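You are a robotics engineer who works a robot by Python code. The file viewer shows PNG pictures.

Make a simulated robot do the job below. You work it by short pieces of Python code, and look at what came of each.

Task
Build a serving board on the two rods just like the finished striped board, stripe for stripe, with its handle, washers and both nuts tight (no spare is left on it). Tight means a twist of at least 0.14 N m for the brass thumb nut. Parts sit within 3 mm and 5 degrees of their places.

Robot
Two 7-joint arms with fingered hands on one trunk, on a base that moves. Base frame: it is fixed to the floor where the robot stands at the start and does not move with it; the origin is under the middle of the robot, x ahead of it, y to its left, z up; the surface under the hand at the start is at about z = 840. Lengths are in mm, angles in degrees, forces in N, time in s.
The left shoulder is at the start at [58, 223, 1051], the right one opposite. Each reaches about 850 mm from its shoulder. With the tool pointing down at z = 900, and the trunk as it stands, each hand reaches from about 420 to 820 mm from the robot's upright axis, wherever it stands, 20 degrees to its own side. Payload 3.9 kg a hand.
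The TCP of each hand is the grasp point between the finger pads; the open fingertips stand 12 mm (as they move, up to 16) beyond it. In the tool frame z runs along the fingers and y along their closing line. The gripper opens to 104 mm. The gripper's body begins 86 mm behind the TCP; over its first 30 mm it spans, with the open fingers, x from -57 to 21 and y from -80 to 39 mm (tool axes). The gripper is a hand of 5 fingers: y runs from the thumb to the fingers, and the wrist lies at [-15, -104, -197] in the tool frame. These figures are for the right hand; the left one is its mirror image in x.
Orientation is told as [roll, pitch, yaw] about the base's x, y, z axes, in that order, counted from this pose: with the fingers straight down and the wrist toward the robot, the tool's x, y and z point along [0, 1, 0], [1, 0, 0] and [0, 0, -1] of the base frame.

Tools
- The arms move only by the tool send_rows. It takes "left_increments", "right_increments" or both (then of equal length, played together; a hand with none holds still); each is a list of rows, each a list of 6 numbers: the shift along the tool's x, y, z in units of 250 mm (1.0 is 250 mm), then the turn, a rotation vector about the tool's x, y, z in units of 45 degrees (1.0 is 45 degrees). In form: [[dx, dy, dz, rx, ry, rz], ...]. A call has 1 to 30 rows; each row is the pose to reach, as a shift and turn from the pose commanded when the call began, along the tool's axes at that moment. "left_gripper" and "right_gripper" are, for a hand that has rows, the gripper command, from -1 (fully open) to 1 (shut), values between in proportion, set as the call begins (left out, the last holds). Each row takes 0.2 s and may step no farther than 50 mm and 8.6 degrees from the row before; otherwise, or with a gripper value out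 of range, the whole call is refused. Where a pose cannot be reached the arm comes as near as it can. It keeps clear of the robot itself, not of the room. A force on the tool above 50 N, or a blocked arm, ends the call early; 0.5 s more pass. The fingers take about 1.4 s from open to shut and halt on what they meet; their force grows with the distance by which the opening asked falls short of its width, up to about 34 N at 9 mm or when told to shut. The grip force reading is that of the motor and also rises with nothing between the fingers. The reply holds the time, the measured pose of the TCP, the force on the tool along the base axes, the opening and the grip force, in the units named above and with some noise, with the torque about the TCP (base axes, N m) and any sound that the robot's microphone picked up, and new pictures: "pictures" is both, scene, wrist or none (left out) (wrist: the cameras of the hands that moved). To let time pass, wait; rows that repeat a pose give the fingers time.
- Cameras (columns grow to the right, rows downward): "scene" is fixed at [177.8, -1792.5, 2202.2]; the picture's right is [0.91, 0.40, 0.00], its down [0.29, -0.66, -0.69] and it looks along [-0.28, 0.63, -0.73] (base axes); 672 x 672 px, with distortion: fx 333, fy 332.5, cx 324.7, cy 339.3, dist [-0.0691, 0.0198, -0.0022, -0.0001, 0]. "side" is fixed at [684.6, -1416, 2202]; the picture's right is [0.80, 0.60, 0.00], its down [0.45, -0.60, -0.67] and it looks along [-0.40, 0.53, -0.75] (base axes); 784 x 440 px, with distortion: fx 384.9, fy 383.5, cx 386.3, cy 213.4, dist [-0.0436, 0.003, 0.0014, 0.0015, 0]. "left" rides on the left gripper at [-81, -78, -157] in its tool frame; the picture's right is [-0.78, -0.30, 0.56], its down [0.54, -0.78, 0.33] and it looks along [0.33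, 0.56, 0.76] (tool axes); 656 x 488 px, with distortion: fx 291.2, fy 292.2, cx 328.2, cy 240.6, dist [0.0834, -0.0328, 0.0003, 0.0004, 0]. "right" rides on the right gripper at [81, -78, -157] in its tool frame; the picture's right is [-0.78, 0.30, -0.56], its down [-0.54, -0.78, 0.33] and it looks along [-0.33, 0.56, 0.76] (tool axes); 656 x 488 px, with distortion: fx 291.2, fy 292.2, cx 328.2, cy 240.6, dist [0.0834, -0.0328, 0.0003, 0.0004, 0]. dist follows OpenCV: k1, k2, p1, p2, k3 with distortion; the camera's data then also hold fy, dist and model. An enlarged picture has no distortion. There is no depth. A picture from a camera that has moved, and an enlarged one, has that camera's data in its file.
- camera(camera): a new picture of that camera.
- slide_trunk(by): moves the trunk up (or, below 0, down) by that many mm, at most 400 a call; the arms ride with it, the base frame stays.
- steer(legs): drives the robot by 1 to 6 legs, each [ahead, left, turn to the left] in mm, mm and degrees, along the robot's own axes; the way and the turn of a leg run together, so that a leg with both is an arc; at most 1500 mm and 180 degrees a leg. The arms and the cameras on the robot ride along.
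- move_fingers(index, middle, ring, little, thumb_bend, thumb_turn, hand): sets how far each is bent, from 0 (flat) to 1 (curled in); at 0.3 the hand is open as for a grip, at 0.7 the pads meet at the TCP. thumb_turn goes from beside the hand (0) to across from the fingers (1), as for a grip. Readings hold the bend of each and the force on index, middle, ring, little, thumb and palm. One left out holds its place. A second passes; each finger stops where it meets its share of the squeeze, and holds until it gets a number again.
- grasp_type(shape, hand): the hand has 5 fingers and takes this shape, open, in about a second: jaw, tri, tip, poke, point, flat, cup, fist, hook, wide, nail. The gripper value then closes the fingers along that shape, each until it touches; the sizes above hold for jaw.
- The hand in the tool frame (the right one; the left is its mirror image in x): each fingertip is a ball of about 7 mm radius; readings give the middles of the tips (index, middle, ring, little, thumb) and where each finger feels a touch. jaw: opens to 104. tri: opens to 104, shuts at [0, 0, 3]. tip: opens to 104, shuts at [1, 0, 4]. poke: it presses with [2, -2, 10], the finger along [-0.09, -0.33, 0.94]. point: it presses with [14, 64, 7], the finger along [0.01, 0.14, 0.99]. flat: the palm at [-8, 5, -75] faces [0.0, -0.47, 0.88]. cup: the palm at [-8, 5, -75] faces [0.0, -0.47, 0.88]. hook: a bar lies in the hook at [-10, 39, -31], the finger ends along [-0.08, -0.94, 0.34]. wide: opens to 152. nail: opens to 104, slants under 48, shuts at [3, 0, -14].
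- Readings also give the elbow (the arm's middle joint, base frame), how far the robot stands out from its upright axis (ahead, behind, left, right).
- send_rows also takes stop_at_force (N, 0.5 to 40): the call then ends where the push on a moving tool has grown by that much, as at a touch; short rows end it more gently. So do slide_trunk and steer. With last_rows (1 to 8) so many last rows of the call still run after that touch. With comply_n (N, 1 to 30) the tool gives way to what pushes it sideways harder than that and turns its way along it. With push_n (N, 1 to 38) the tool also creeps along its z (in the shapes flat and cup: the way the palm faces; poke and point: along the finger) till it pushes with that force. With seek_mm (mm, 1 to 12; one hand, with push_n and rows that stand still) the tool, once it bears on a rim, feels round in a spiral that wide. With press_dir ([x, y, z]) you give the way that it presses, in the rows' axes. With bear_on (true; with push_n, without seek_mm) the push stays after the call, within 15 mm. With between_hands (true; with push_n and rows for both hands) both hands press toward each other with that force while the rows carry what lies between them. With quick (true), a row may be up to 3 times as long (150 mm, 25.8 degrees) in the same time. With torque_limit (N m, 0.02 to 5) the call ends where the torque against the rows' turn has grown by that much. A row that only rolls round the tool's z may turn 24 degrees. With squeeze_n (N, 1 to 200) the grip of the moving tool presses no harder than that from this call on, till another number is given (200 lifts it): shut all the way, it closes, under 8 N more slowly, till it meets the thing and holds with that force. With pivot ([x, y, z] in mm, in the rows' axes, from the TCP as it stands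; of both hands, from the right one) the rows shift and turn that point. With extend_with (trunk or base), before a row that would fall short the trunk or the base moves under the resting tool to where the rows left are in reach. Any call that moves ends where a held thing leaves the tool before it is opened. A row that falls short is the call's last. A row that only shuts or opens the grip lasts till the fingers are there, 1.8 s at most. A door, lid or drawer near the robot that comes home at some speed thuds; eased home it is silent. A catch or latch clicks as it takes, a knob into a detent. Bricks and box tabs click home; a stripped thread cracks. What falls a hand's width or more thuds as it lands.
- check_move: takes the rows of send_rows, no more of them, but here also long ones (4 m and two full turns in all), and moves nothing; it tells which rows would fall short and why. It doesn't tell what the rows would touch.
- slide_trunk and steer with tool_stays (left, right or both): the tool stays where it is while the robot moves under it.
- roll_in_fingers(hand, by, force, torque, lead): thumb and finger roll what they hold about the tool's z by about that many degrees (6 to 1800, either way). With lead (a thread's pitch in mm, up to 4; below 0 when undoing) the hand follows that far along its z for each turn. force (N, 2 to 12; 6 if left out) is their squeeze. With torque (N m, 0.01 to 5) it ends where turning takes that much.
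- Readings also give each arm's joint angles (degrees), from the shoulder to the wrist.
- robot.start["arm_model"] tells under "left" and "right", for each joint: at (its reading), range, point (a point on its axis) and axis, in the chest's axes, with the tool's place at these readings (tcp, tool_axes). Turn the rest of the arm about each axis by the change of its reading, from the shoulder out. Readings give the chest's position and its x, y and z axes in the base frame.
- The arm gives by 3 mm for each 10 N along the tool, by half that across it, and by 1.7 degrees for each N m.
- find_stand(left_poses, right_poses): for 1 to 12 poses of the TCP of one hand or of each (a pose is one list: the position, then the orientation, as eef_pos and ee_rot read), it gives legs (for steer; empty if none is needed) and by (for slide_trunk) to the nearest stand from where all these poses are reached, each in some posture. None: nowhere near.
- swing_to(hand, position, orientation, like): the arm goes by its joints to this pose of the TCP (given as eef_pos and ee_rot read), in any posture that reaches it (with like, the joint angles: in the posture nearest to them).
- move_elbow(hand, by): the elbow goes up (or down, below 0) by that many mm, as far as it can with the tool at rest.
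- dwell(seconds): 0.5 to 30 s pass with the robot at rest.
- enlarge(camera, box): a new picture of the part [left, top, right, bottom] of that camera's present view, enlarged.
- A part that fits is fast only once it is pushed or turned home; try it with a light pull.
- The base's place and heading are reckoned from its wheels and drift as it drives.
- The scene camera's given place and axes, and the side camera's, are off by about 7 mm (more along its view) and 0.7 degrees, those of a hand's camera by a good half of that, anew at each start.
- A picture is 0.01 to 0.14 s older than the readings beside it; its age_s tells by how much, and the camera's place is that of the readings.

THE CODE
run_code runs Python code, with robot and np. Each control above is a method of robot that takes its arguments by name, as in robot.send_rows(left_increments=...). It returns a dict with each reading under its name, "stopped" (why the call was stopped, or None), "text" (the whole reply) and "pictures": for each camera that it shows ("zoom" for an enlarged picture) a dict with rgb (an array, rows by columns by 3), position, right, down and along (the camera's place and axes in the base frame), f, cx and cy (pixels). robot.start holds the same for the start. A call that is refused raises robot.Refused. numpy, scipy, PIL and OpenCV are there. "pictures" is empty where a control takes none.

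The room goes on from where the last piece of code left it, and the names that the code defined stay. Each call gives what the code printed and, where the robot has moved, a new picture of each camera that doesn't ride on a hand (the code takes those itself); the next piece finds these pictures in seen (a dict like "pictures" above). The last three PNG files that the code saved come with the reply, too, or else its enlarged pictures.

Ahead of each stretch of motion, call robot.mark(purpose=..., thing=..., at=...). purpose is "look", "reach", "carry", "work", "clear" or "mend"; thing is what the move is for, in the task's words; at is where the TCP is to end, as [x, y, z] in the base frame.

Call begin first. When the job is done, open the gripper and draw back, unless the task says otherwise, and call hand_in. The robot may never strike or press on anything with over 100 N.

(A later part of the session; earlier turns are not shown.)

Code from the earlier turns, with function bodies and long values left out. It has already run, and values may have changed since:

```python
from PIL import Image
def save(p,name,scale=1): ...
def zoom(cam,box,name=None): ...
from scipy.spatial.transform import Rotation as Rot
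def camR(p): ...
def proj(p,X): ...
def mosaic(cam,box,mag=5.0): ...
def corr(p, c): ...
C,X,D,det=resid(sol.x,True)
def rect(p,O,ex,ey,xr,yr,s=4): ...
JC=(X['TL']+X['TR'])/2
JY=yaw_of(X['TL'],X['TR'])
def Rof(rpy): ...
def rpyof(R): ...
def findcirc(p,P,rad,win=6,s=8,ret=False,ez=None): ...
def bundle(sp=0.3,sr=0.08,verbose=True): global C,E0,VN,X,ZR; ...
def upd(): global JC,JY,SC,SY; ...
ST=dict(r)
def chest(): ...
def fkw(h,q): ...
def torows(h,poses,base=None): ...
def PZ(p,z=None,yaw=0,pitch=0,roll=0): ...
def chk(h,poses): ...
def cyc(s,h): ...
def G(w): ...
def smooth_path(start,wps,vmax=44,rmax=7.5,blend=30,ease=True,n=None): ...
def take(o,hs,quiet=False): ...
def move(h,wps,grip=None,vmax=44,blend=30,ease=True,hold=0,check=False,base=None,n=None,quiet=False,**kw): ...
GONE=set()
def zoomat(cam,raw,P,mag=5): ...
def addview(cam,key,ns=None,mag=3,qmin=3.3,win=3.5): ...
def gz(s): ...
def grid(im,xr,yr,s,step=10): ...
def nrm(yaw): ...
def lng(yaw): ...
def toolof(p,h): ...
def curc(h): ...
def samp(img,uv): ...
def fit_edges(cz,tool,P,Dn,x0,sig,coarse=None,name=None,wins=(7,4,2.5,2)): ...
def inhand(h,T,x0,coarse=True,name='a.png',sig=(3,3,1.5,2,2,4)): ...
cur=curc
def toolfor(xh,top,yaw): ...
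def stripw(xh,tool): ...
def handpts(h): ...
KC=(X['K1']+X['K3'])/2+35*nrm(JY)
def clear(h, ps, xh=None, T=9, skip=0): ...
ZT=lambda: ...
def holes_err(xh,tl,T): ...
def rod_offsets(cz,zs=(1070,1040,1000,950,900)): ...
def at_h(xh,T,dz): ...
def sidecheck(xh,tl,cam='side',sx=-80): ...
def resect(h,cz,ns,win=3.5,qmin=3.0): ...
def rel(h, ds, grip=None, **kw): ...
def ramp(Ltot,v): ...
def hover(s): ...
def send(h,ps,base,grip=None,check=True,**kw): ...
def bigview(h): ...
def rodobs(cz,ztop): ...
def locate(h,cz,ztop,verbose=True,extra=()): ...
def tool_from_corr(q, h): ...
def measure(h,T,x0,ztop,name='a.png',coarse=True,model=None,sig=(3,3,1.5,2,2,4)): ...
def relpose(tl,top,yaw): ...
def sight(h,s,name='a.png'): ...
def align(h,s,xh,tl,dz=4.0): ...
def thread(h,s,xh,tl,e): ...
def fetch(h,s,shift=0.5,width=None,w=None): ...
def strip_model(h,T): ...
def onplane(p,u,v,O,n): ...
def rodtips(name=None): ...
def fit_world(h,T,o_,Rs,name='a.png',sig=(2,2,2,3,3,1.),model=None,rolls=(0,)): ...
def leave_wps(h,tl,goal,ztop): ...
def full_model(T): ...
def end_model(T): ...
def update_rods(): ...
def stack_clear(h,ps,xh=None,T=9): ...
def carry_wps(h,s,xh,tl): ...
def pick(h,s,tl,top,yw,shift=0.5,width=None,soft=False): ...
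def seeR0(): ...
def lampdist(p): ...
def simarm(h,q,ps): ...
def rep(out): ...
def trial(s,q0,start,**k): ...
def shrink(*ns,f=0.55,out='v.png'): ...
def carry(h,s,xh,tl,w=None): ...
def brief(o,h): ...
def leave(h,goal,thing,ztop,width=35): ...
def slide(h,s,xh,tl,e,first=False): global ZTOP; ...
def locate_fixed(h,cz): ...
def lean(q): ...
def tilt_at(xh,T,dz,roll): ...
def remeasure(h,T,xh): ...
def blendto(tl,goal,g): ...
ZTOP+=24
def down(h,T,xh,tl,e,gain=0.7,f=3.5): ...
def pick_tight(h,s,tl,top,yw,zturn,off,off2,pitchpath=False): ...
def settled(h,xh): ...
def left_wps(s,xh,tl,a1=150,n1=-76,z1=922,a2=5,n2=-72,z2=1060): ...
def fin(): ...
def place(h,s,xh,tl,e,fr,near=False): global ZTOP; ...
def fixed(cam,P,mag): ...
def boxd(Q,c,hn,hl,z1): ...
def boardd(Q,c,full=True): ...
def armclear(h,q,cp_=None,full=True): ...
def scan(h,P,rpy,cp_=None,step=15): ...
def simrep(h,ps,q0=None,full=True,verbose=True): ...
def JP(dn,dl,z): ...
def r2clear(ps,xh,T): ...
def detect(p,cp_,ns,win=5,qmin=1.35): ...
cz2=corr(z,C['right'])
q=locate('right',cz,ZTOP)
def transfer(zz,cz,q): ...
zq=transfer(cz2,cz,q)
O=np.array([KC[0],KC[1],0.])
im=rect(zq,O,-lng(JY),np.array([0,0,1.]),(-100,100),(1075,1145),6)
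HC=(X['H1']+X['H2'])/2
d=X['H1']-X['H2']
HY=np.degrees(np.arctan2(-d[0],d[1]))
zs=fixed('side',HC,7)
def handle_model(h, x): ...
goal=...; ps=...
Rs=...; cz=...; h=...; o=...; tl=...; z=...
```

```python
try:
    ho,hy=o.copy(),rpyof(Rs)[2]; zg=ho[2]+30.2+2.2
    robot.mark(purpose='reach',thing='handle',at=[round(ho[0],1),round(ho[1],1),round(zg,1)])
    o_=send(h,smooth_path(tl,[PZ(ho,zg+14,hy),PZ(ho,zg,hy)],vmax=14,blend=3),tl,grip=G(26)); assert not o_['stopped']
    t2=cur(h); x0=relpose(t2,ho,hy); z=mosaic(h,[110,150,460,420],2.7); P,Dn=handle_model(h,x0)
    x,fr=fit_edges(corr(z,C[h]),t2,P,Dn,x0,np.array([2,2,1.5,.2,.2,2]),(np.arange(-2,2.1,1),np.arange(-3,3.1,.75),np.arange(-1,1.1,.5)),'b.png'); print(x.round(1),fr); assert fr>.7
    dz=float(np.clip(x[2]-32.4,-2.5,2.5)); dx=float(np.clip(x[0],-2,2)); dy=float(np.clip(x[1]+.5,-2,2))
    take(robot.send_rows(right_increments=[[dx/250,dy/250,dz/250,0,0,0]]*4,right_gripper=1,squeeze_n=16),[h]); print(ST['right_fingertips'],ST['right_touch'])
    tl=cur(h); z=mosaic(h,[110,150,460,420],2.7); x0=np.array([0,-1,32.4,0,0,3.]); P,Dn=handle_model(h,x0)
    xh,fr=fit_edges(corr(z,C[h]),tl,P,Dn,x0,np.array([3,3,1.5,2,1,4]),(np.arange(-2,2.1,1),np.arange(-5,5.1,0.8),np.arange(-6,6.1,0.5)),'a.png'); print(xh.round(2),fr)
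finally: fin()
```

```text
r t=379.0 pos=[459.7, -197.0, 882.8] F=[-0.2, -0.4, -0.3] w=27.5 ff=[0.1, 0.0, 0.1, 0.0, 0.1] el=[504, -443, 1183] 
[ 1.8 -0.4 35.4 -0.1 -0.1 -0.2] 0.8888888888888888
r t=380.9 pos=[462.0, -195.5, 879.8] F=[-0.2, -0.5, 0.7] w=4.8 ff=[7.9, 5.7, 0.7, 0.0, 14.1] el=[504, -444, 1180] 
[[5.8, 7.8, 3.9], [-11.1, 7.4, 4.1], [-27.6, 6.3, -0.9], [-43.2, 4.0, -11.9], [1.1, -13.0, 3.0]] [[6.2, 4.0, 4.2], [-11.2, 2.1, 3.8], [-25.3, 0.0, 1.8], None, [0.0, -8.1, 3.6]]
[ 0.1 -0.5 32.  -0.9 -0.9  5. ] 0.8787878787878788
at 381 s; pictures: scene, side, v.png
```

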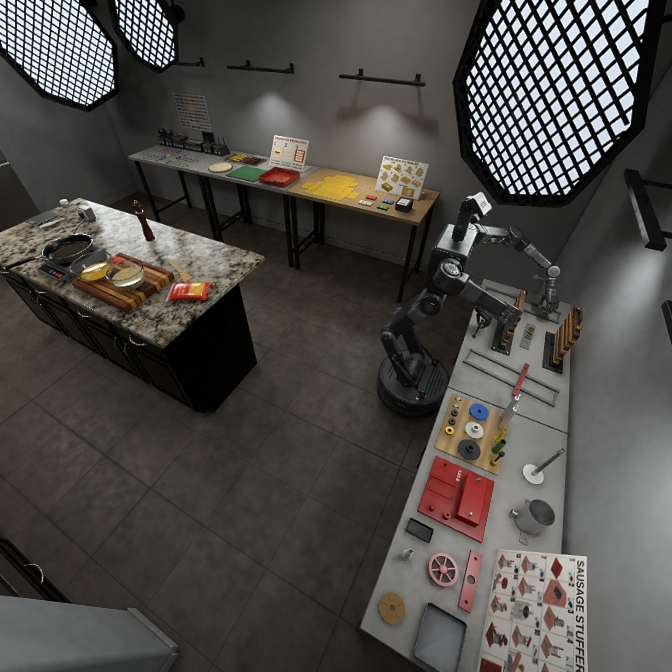

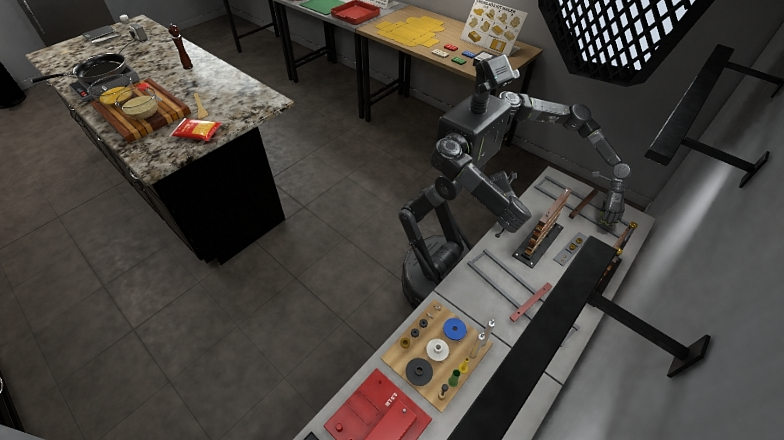

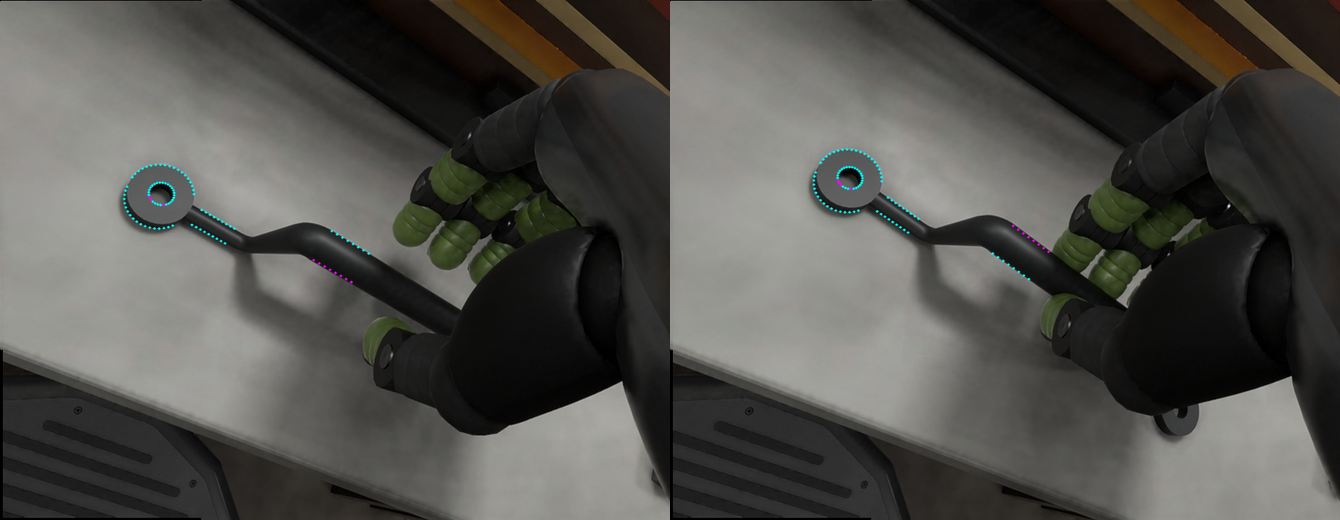

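```python
RB=5.5
def handle_model(h,x,rb=None):
    rb=rb or RB
    sg=1 if h=='right' else -1; Rh=Rot.from_rotvec(np.radians(x[3:])).as_matrix(); c=Rh.T@(np.array([81.*sg,-78,-157])-x[:3]); P=[];D=[]
    def cyl(a,b,r0,r1,m):
        a,b=np.array(a,float),np.array(b,float); u=(b-a)/np.linalg.norm(b-a)
        for t in np.linspace(0,1,m):
            p=a+(b-a)*t; r=r0+(r1-r0)*t; v=c-p; v-=u*(v@u); d=np.linalg.norm(v); v/=d; w=np.cross(u,v)
            for s_ in(1,-1): P.append(p+r*(v*r/d+s_*w*np.sqrt(1-(r/d)**2))); D.append(u)
    cyl([sg*15,0,-30.2],[sg*30,0,-30.2],rb,rb,10); cyl([sg*53,0,3],[sg*66,0,3],3,3,9)
    for cx in(80.,-80.):
        for r,m in((10.5,44),(4.0,28)):
            for a in np.arange(m)*2*np.pi/m:
                e=np.array([np.cos(a),np.sin(a),0]); p=np.array([sg*cx,0,0])+r*e; t=np.array([-e[1],e[0],0]); front=(c-p)@e>0
                if r>5 and e[0]*sg*np.sign(cx)<-.85: continue
                if r>5 and front: p=p+[0,0,6]
                if cx<0 and (r<5 or (Rh@p+x[:3])[1]>FARY): continue
                P.append(p); D.append(t)
    return np.array(P),np.array(D)
FARY=-7
z=mosaic(h,[110,150,460,420],2.7); cz=corr(z,C[h])
for rb in(5.25,5.5,5.75,6):
    P,Dn=handle_model(h,xh,rb); x,fr=fit_edges(cz,tl,P,Dn,xh,np.array([3,3,1.5,2,2,4]),None,'p1.png' if rb==5.75 else None); print(rb,x.round(2),round(fr,2),rpyof(stripw(x,tl)[1]).round(2),stripw(x,tl)[0].round(1))
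```

```text
5.25 [ 0.2 -0.7 32.2 -1.1 -0.9  5.2] 0.91 [ -0.7  -1.1 -12.6] [ 460.5 -197.   848.6]
5.5 [ 0.1 -0.8 31.9 -0.6 -0.7  5.2] 0.91 [ -0.6  -0.6 -12.6] [ 460.4 -197.1  848.8]
5.75 [ 0.1 -0.8 31.9 -0.2 -0.7  5.2] 0.98 [ -0.6  -0.2 -12.6] [ 460.4 -197.   848.8]
6 [ 0.1 -0.7 32.2 -0.4 -0.8  5.2] 0.91 [ -0.7  -0.4 -12.6] [ 460.5 -197.   848.6]
at 381 s; pictures: p1.png
```

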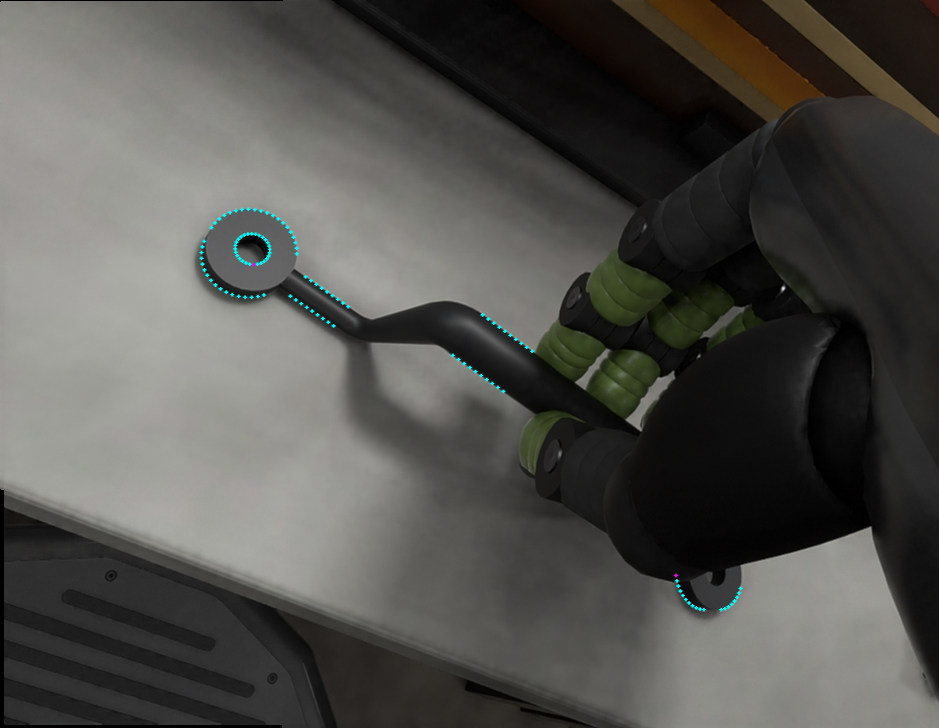

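```python
RB=5.75; xh=np.array([0.1,-0.8,31.9,-0.2,-0.4,4.6]); T=6
def hmeasure(xh,coarse=True,name='a.png'):
    return measure('right',6,xh,ZTOP,name=name,coarse=coarse,model=handle_model('right',xh),sig=(3,3,1.5,3,2,4))
try:
    tl=cur(h)
    w=[(tl[0]+[0,0,45],tl[1]),toolfor(xh,JP(-88,0,1085),JY),toolfor(xh,JP(-40,0,JC[2]+6+27),JY),toolfor(xh,JP(-6,0,JC[2]+6+22),JY),toolfor(xh,JP(0,0,JC[2]+6+13),JY)]
    ps=smooth_path(tl,w,blend=40); c=clear(h,[tl]+ps,xh,6); c2=stack_clear(h,[tl]+ps,xh,6); print(len(ps),c,c2); simrep(h,[tl]+ps,full=False); assert c[1]>8 and c2>15
    robot.mark(purpose='carry',thing='handle',at=w[-1][0].round(1).tolist())
    send(h,ps+[ps[-1]],tl); GONE.update({'H1','H2'})
    xh,tl,q,fr=hmeasure(xh); e,rp_=holes_err(xh,tl,6); print(e.round(2).tolist(),rp_.round(2))
finally: fin()
```

```text
10 [45.0, 10.0, 216.0] 35
  sim {'fore': 90, 'cam': 172, 'ref': 309, 'lamp': 371, 'err': 0.0, 'jm': 10, 'q': [103.0, 18.0, -86.0, 115.0, 67.0, -93.0, 92.0], 'el': [493.0, -514.0, 1345.0]}
r t=383.6 pos=[603.0, -193.8, 1156.6] F=[-0.2, 0.5, -1.2] w=3.9 ff=[7.5, 5.3, 0.4, 0.0, 13.5] el=[495, -513, 1338] 
  locate shift [-0.83, -0.13, -0.39] rot [0.04, -0.21, -0.05] circles 10 / 10 rod {'TL': (0, 0), 'TR': (0, 0)}
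  inhand [1.04, -1.04, 32.3, -0.32, 0.77, 5.84] inliers 1.0
[[-0.24, 0.81, 11.91], [-3.58, 0.72, 9.1]] [ 1.  -0.1 -6.1]
at 384 s; pictures: scene, side, v.png
```

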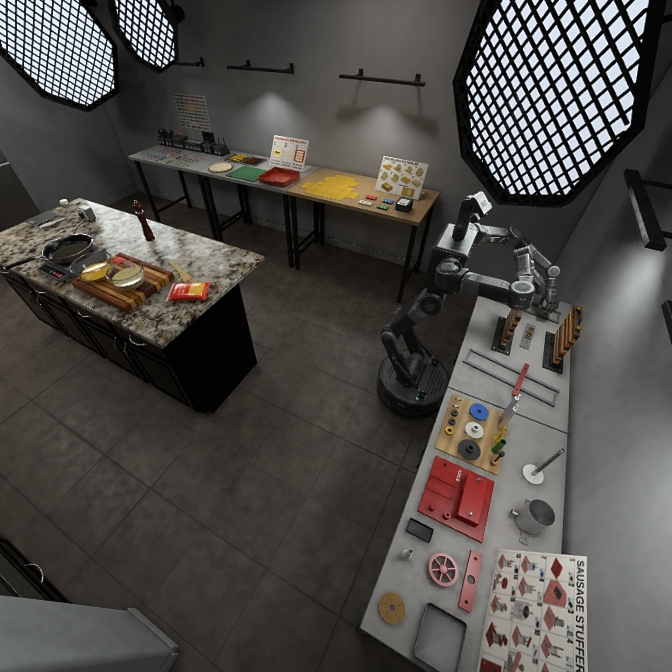

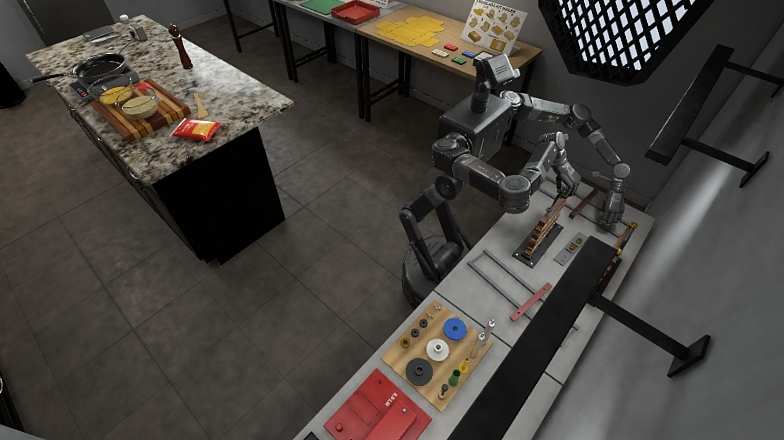

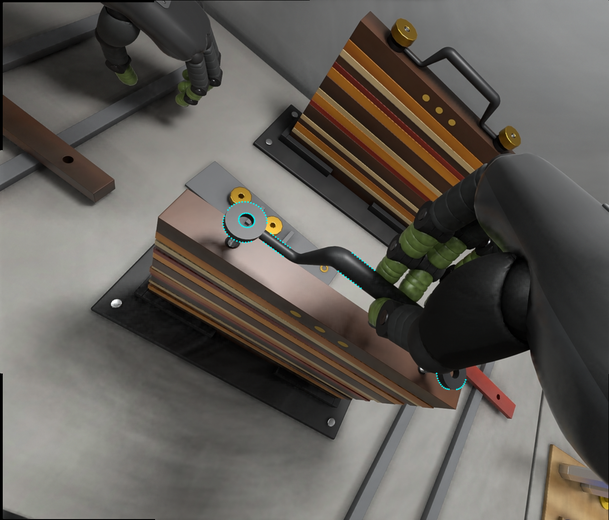

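```python
try:
    robot.mark(purpose='carry',thing='handle',at=[round(JC[0],1),round(JC[1],1),round(ZTOP+6+xh[2],1)])
    send(h,[blendto(tl,at_h(xh,6,7),.9),at_h(xh,6,4)],tl,check=False)
    xh,tl,q,fr=hmeasure(xh); e,rp_=holes_err(xh,tl,6); print(e.round(2).tolist(),rp_.round(2))
    for cam in('side','scene'):
        for sx in(80,-80): print(cam,sx,sidecheck(xh,tl,cam,sx))
    save(fixed('side',X['TR']+[0,20,5],14),'b.png')
finally: fin()
```

```text
r t=384.3 pos=[605.4, -193.4, 1150.6] F=[-0.3, -0.3, -1.0] w=3.9 ff=[7.5, 5.5, 0.2, 0.0, 13.5] el=[498, -513, 1337] 
  locate shift [-1.05, -0.97, 0.06] rot [0.1, 0.01, 0.1] circles 9 / 10 rod {'TL': (0, 0), 'TR': (0, 0)}
  inhand [1.06, -1.08, 32.29, -0.31, 0.81, 5.82] inliers 0.96
[[-0.24, 1.13, 4.5], [-0.66, 0.98, 3.55]] [ 0.3  0.1 -5. ]
side 80 (array([-0.1,  2.2,  0. ]), 1.6)
Traceback (most recent call last):
  File "code130", line 6, in <module>
    for sx in(80,-80): print(cam,sx,sidecheck(xh,tl,cam,sx))
                                    ~~~~~~~~~^^^^^^^^^^^^^^
  File "code33", line 11, in sidecheck
    z=epo(corr(zoomat(cam,raw,Ph,7),C[cam]),E0); Pn,q,sc=findcirc(z,Ph,3.95,3)
                                                 ^^^^^^^
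TypeError: cannot unpack non-iterable NoneType object
at 384 s; pictures: scene, side, v.png
```

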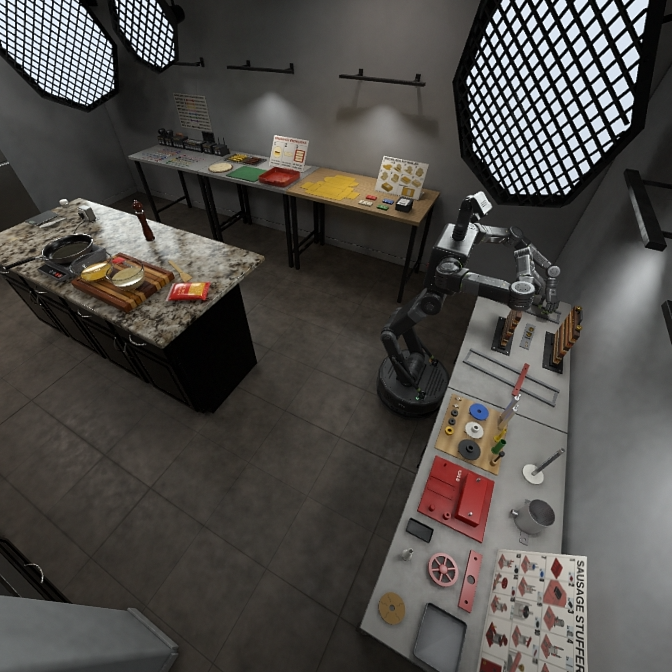

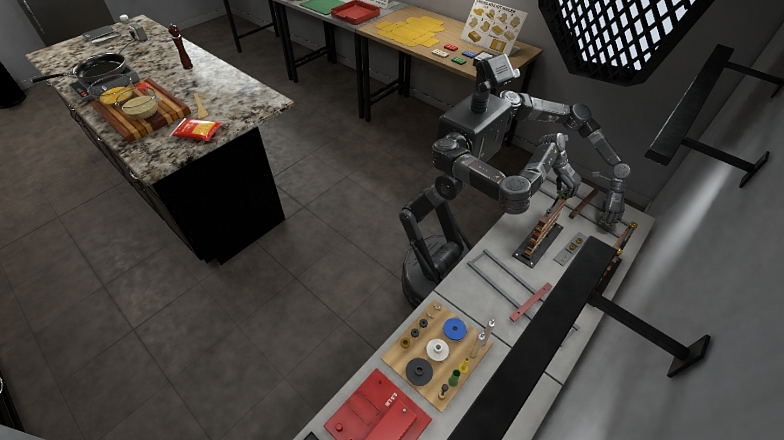

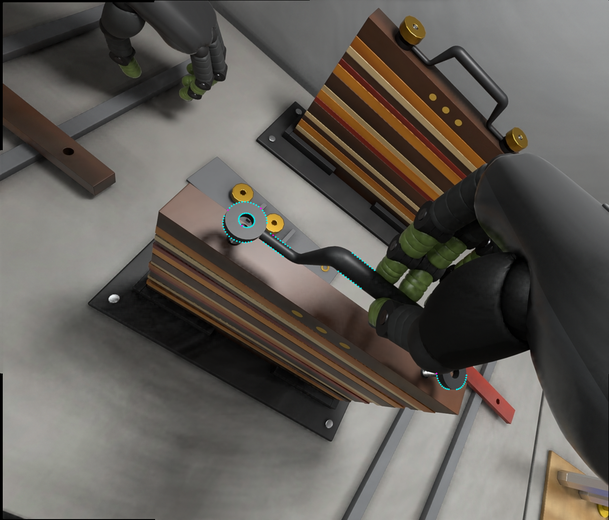

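```python
try:
    o_=send(h,[blendto(tl,at_h(xh,6,z),.7) for z in(2.5,-1,-5,-11,-17,-20.5,-22.5,-24.5,-26)],tl,stop_at_force=3,check=False)
    xh,tl,q,fr=hmeasure(xh,coarse=False); e,rp_=holes_err(xh,tl,6); print(e.round(2).tolist(),rp_.round(2),'z of eye bottoms',(e[:,2]+JC[2]).round(1))
    save(fixed('side',X['TR']+[0,20,-10],14),'b.png')
finally: fin()
```

```text
r t=386.9 pos=[604.6, -195.5, 1122.6] F=[0.8, 1.5, 1.8] w=4.1 ff=[7.7, 5.8, 0.5, 0.1, 14.0] el=[495, -514, 1324] stopped in row 9 (right hand): the force on the tool changed
  locate shift [-1.17, -0.99, -0.31] rot [0.12, 0.02, 0.05] circles 9 / 10 rod {'TL': (0, 0), 'TR': (0, 0)}
  inhand [1.1, -1.04, 32.24, -0.29, 0.56, 5.86] inliers 0.89
[[0.51, -1.47, -23.31], [-0.01, -1.62, -22.23]] [-0.4 -0.  -5.1] z of eye bottoms [1086.3 1087.4]
at 387 s; pictures: scene, side, v.png
```

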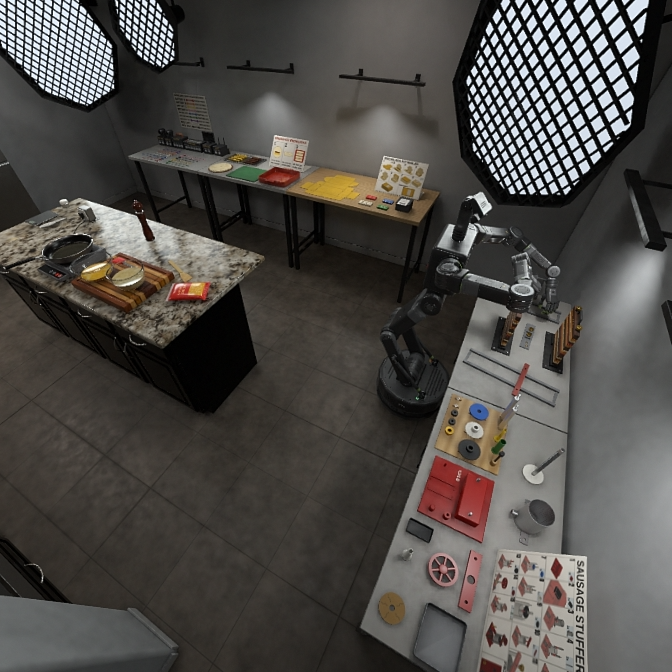

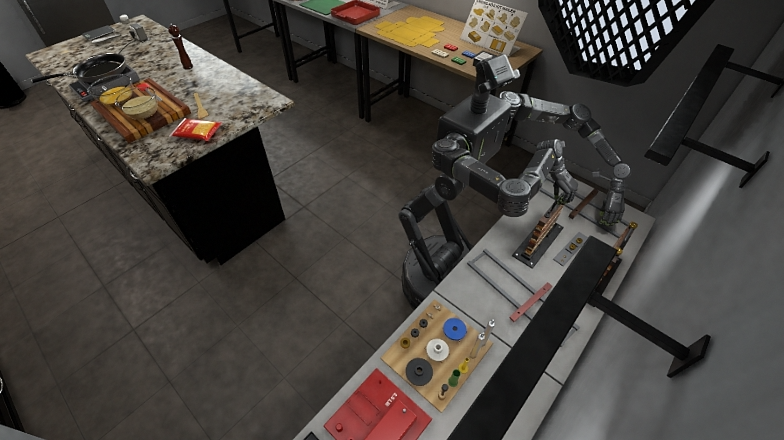

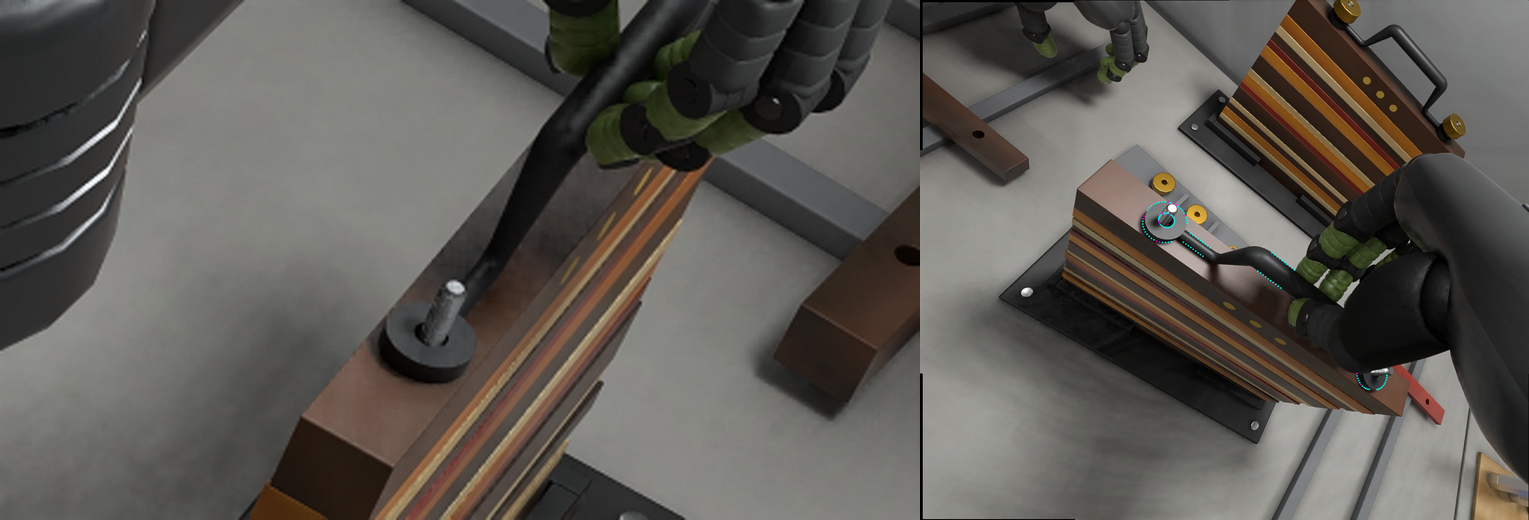

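```python
cp=np.array(ST['chest position'],float); print(cp,ST['right_joint angles'])
def handclear(h,ps,pts=None):
    m=[1e9,1e9]; HP=handpts(h) if pts is None else pts
    for a,b in zip(ps[:-1],ps[1:]):
        for t in(.25,.5,.75,1):
            Q=HP@b[1].T+a[0]+(b[0]-a[0])*t; m=[min(m[0],boardd(Q,JC).min()),min(m[1],boardd(Q,KC).min())]
    return np.round(m).tolist()
tl=cur('right'); a=tl[0]+[0,0,36]
goal=PZ(X['W2']+[6,-6,0],915,95)
w=[(a,tl[1]),PZ([665,-235,1165],None,18),PZ([742,-275,1090],None,62),PZ([745,-262,975],None,90),goal]
ps=smooth_path(tl,w,blend=35); print(len(ps),handclear('right',ps[1:])); r=simrep('right',[tl]+ps)
print(robot.check_move(right_increments=torows('right',ps,tl))['text'])
for o in simarm('right',ST['right_joint angles'],[tl]+ps)[1::2]: print(o[1].round().tolist(),armclear('right',o[1]))
```

```text
[ 173.7 -180.8 1273.6] [99.3, 17.2, -89.6, 115.7, 62.6, -91.6, 92.2]
16 [21.0, 38.0]
  sim {'fore': 64, 'cam': 30, 'ref': 46, 'lamp': 374, 'err': 0.0, 'jm': 22, 'q': [69.0, 12.0, -77.0, 50.0, 104.0, -68.0, -73.0], 'el': [490.0, -483.0, 1160.0]}
every row is in reach
right fingertips at the last pose, as now bent (base frame): [[727.0, -231.0, 910.0], [744.0, -230.0, 910.0], [760.0, -231.0, 915.0], [776.0, -231.0, 926.0], [734.0, -251.0, 911.0]]
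[101.0, 18.0, -88.0, 115.0, 66.0, -93.0, 91.0] {'fore': 98, 'cam': 165, 'ref': 301, 'lamp': 374, 'el': [496.0, -512.0, 1337.0]}
[102.0, 21.0, -86.0, 113.0, 67.0, -89.0, 82.0] {'fore': 109, 'cam': 174, 'ref': 291, 'lamp': 380, 'el': [489.0, -530.0, 1339.0]}
[100.0, 25.0, -85.0, 110.0, 68.0, -82.0, 69.0] {'fore': 107, 'cam': 170, 'ref': 265, 'lamp': 398, 'el': [480.0, -553.0, 1330.0]}
[98.0, 28.0, -85.0, 107.0, 69.0, -75.0, 57.0] {'fore': 107, 'cam': 164, 'ref': 242, 'lamp': 418, 'el': [473.0, -568.0, 1319.0]}
[96.0, 30.0, -84.0, 104.0, 72.0, -70.0, 45.0] {'fore': 102, 'cam': 152, 'ref': 221, 'lamp': 437, 'el': [470.0, -577.0, 1307.0]}
[94.0, 31.0, -84.0, 100.0, 75.0, -65.0, 33.0] {'fore': 100, 'cam': 139, 'ref': 201, 'lamp': 455, 'el': [468.0, -582.0, 1295.0]}
[91.0, 32.0, -83.0, 96.0, 80.0, -62.0, 20.0] {'fore': 102, 'cam': 126, 'ref': 180, 'lamp': 474, 'el': [467.0, -584.0, 1283.0]}
[89.0, 31.0, -82.0, 90.0, 85.0, -61.0, 6.0] {'fore': 106, 'cam': 117, 'ref': 158, 'lamp': 493, 'el': [469.0, -582.0, 1271.0]}
[86.0, 30.0, -80.0, 84.0, 91.0, -61.0, -8.0] {'fore': 111, 'cam': 111, 'ref': 135, 'lamp': 511, 'el': [472.0, -576.0, 1259.0]}
[84.0, 28.0, -78.0, 78.0, 96.0, -62.0, -21.0] {'fore': 113, 'cam': 106, 'ref': 113, 'lamp': 529, 'el': [476.0, -567.0, 1245.0]}
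[81.0, 26.0, -77.0, 73.0, 99.0, -64.0, -33.0] {'fore': 107, 'cam': 88, 'ref': 89, 'lamp': 547, 'el': [480.0, -556.0, 1229.0]}
[78.0, 23.0, -77.0, 68.0, 101.0, -65.0, -45.0] {'fore': 104, 'cam': 68, 'ref': 69, 'lamp': 563, 'el': [484.0, -542.0, 1212.0]}
[75.0, 20.0, -76.0, 61.0, 104.0, -68.0, -56.0] {'fore': 107, 'cam': 57, 'ref': 54, 'lamp': 579, 'el': [489.0, -524.0, 1198.0]}
[73.0, 16.0, -76.0, 55.0, 105.0, -70.0, -66.0] {'fore': 99, 'cam': 47, 'ref': 47, 'lamp': 592, 'el': [492.0, -504.0, 1183.0]}
[70.0, 14.0, -77.0, 51.0, 105.0, -69.0, -71.0] {'fore': 74, 'cam': 32, 'ref': 49, 'lamp': 601, 'el': [491.0, -489.0, 1166.0]}
[69.0, 12.0, -77.0, 50.0, 104.0, -68.0, -73.0] {'fore': 64, 'cam': 30, 'ref': 50, 'lamp': 605, 'el': [490.0, -483.0, 1160.0]}
at 387 s; pictures: scene, side
```

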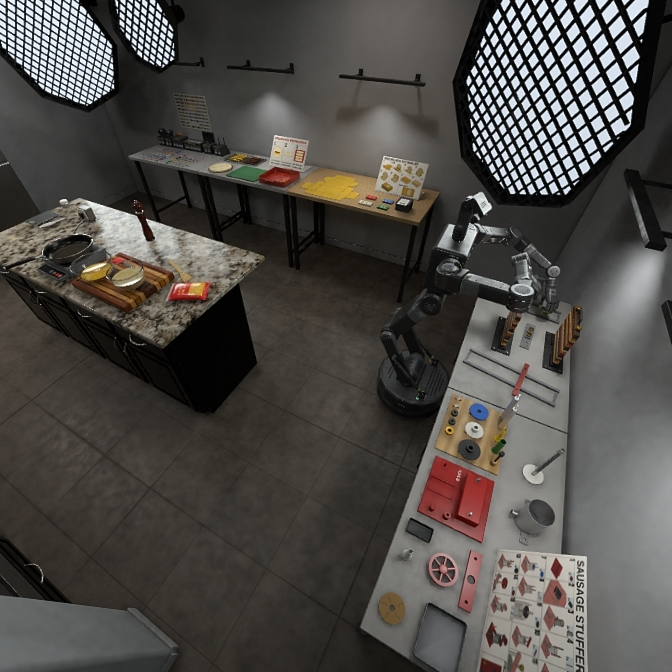

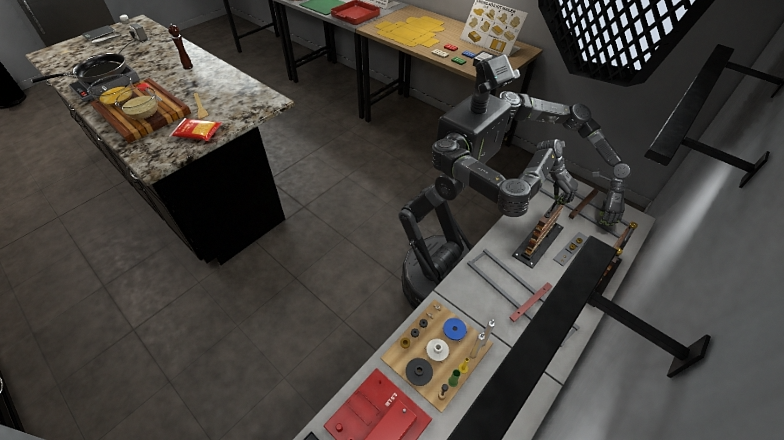

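```python
robot.mark(purpose='clear',thing='handle',at=goal[0].round(1).tolist())
send('right',[tl]+ps,tl,grip=G(44)); update_rods()
robot.mark(purpose='reach',thing='washer',at=(X['W2']+[0,0,2]).round(1).tolist())
o=take(robot.grasp_type(shape='nail',hand='right'),['right']); print(o['text'])
print(armclear('right',np.array(ST['right_joint angles']),np.array(ST['chest position'])))
z,cz=bigview('right'); save(z,'p1.png'); save(fixed('side',X['W2']+[0,0,50],8),'p2.png'); save(fixed('scene',X['W2']+[0,0,50],11),'p3.png')
```

```text
r t=392.1 pos=[734.0, -238.7, 912.6] F=[0.4, 0.2, 0.2] w=42.1 ff=[0.0, 0.0, 0.1, 0.0, 0.0] el=[488, -482, 1158] 
  rods [('TL', [-0.3, -0.7]), ('TR', [-0.4, -0.8])] [601.78, -194.98, 1109.6] -4.9
r t=393.0 pos=[733.3, -237.5, 912.6] F=[-0.3, -0.1, 0.1] w=99.4 ff=[0.0, 0.0, 0.0, 0.0, 0.1] el=[488, -482, 1158] 
time: 393.0
left_eef_pos: [785.5, 40.7, 911.9]
left_ee_rot: [0.0, 0.0, -67.8]
left_wrist_force: [-0.1, -0.3, 0.2]
left_torque: [0.01, -0.01, 0.02]
left_gripper_width: 36.1
left_gripper_force: 0.1
left_shape: jaw
left_bend: [0.56, 0.57, 0.56, 0.56, 0.56, 1.0]
left_finger forces: [0.1, 0.0, 0.0, 0.0, 0.1, 0.1]
left_fingertips: [[-6.0, 24.5, 3.6], [11.4, 25.6, 4.4], [27.4, 24.8, -0.1], [42.5, 28.0, -13.1], [0.4, -25.4, 2.4]]
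left_joint angles: [78.0, 44.6, -100.8, 61.2, 127.5, -47.3, -65.5]
left_elbow: [488.1, 229.5, 1219.8]
right_eef_pos: [733.3, -237.5, 912.6]
right_ee_rot: [0.0, -0.3, 94.8]
right_wrist_force: [-0.3, -0.1, 0.1]
right_torque: [0.01, -0.04, -0.02]
right_gripper_width: 99.4
right_gripper_force: 0.2
right_shape: nail
right_bend: [0.3, 0.9, 0.92, 0.93, 0.33, 0.97]
right_finger forces: [0.0, 0.0, 0.0, 0.0, 0.1, 0.0]
right_fingertips: [[-0.6, 57.6, 2.7], [-9.5, -4.0, -42.8], [-25.2, -7.7, -49.8], [-37.2, -8.2, -56.5], [-0.3, -58.8, 2.7]]
right_joint angles: [68.8, 11.7, -77.8, 48.8, 105.2, -67.6, -73.4]
right_elbow: [488.1, -482.5, 1158.0]
trunk travel left (down, up): [-388.0, 4.0]
robot x, y, heading: [196.6, -187.3, -5.0]
stands out: [634.0, 303.0, 509.0, 343.0]
chest position: [174.7, -181.9, 1272.3]
chest axes: [[0.9962, -0.0868, -0.0028], [0.0868, 0.9962, -0.0012], [0.0029, 0.001, 1.0]]
{'fore': 63, 'cam': 32, 'ref': 48, 'lamp': 604, 'el': [493.0, -480.0, 1159.0]}
at 393 s; pictures: scene, side, p1.png, p2.png, p3.png
```

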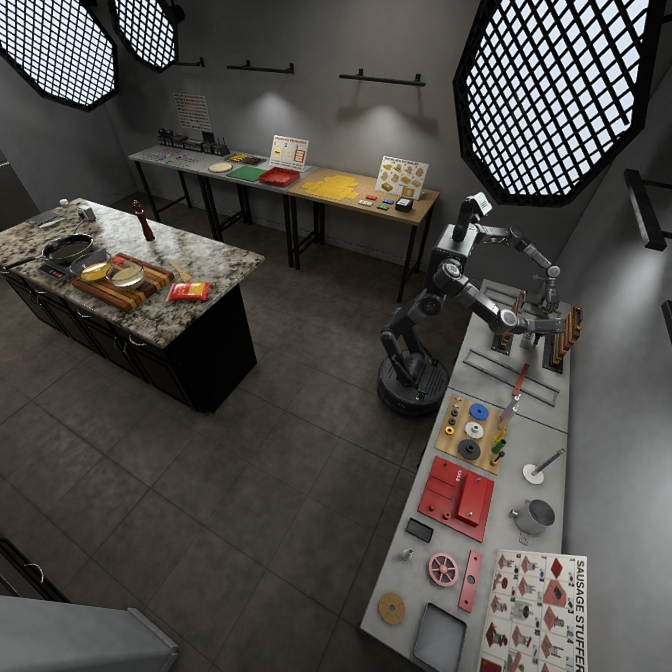

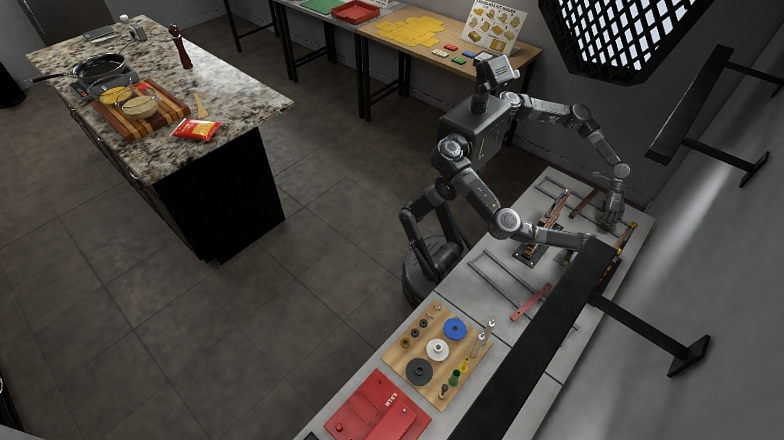

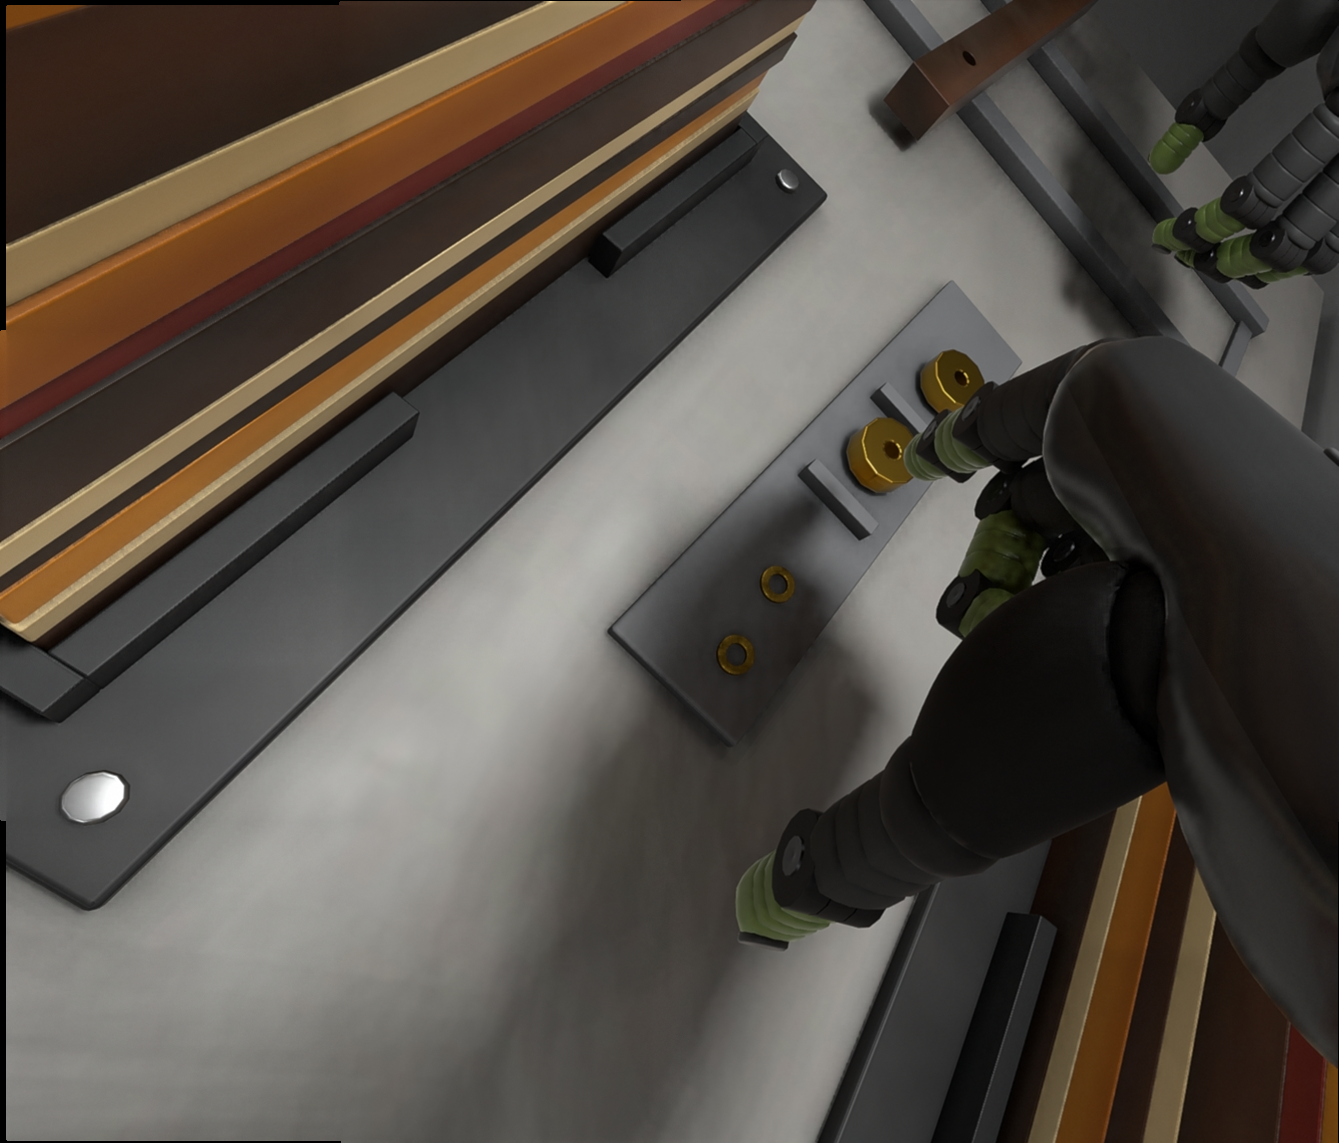

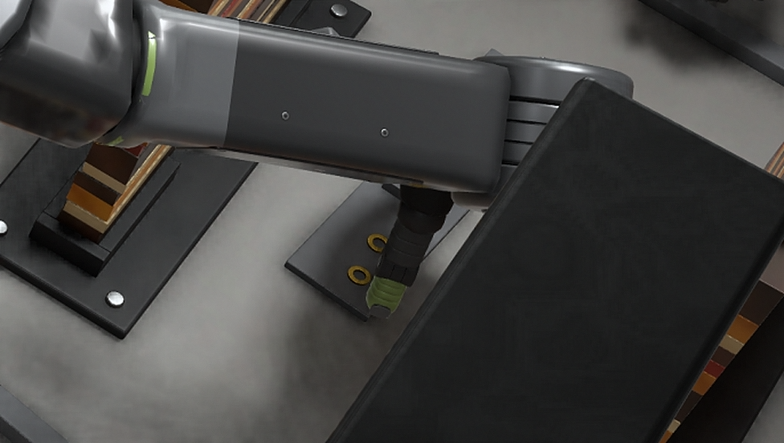

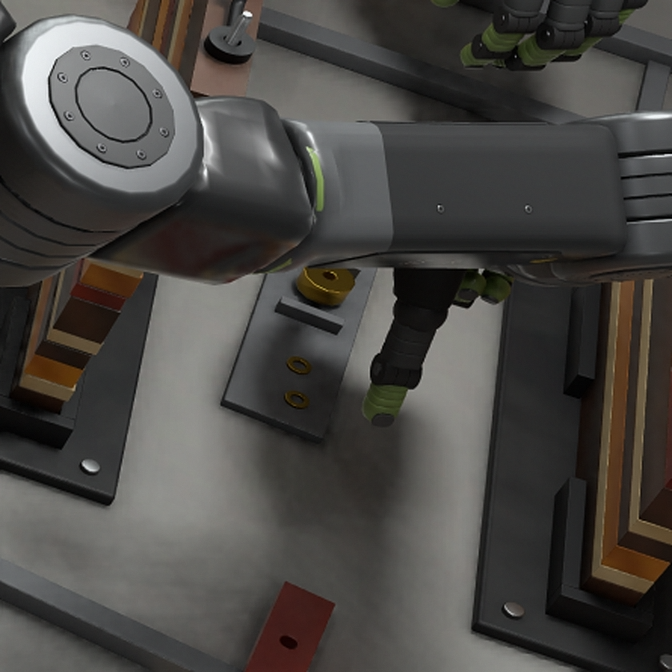

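```python
h='right'
def seecirc(h,P,rads,win=4,mag=6):
    raw=corr(robot.camera(camera=h)['pictures'][h],C[h]); z=zoomat(h,raw,P,mag); cz=corr(z,C[h]); out=[findcirc(cz,P,r,win,s=12,ret=True) for r in rads]
    return out,cz,toolof(z,h)
out,cz,tl=seecirc(h,X['W2'],(6.0,3.2)); print([(o[0].round(2).tolist(),round(float(o[1]),1)) for o in out],tl[0])
Wp=out[0][0]
goal=PZ(Wp-Rof([0,0,95])[:,0]*2,867,95); ps=smooth_path(tl,[goal],n=6); simrep(h,[tl]+ps)
send(h,ps,tl,grip=G(22)); print(ST['right_fingertips'],ST['right_bend'])
out,cz,tl=seecirc(h,X['W2'],(6.0,3.2),mag=5); print([(o[0].round(2).tolist(),round(float(o[1]),1)) for o in out],tl[0],'washer in tool',(tl[1].T@(out[0][0]-tl[0])).round(2))
z=zoom(h,[275,210,385,332],'p1.png'); zz=corr(z,C[h]); print(proj(zz,tl[0]+np.array(ST['right_fingertips'])[[0,4]]@tl[1].T).round())
save(fixed('scene',X['W2']+[0,0,10],24),'p2.png'); save(fixed('side',X['W2']+[0,0,10],20),'p3.png')
```

```text
[([725.37, -234.46, 850.56], 2.7), ([725.4, -234.29, 850.56], 2.2)] [ 733.4 -239.5  913. ]
  sim {'fore': 45, 'cam': 26, 'ref': 49, 'lamp': 607, 'err': 0.0, 'jm': 32, 'q': [65.0, 9.0, -78.0, 43.0, 105.0, -65.0, -78.0], 'el': [486.0, -463.0, 1140.0]}
r t=394.8 pos=[728.7, -232.4, 867.6] F=[-0.9, -0.3, -0.3] w=27.1 ff=[0.0, 0.0, 0.0, 0.0, 0.0] el=[485, -464, 1139] 
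[[1.5, 18.9, -13.9], [-9.2, -4.2, -46.9], [-25.2, -7.1, -55.1], [-35.9, -7.2, -61.8], [2.4, -21.8, -15.1]] [0.71, 0.93, 0.95, 0.96, 0.5, 1.0]
[([722.9, -233.8, 850.56], 2.9), ([722.95, -233.68, 850.56], 2.3)] [ 725.1 -234.1  868.6] washer in tool [ 2.2  0.4 18. ]
[[378. 230.]
 [299. 460.]]
at 395 s; pictures: scene, side, p1.png, p2.png, p3.png
```

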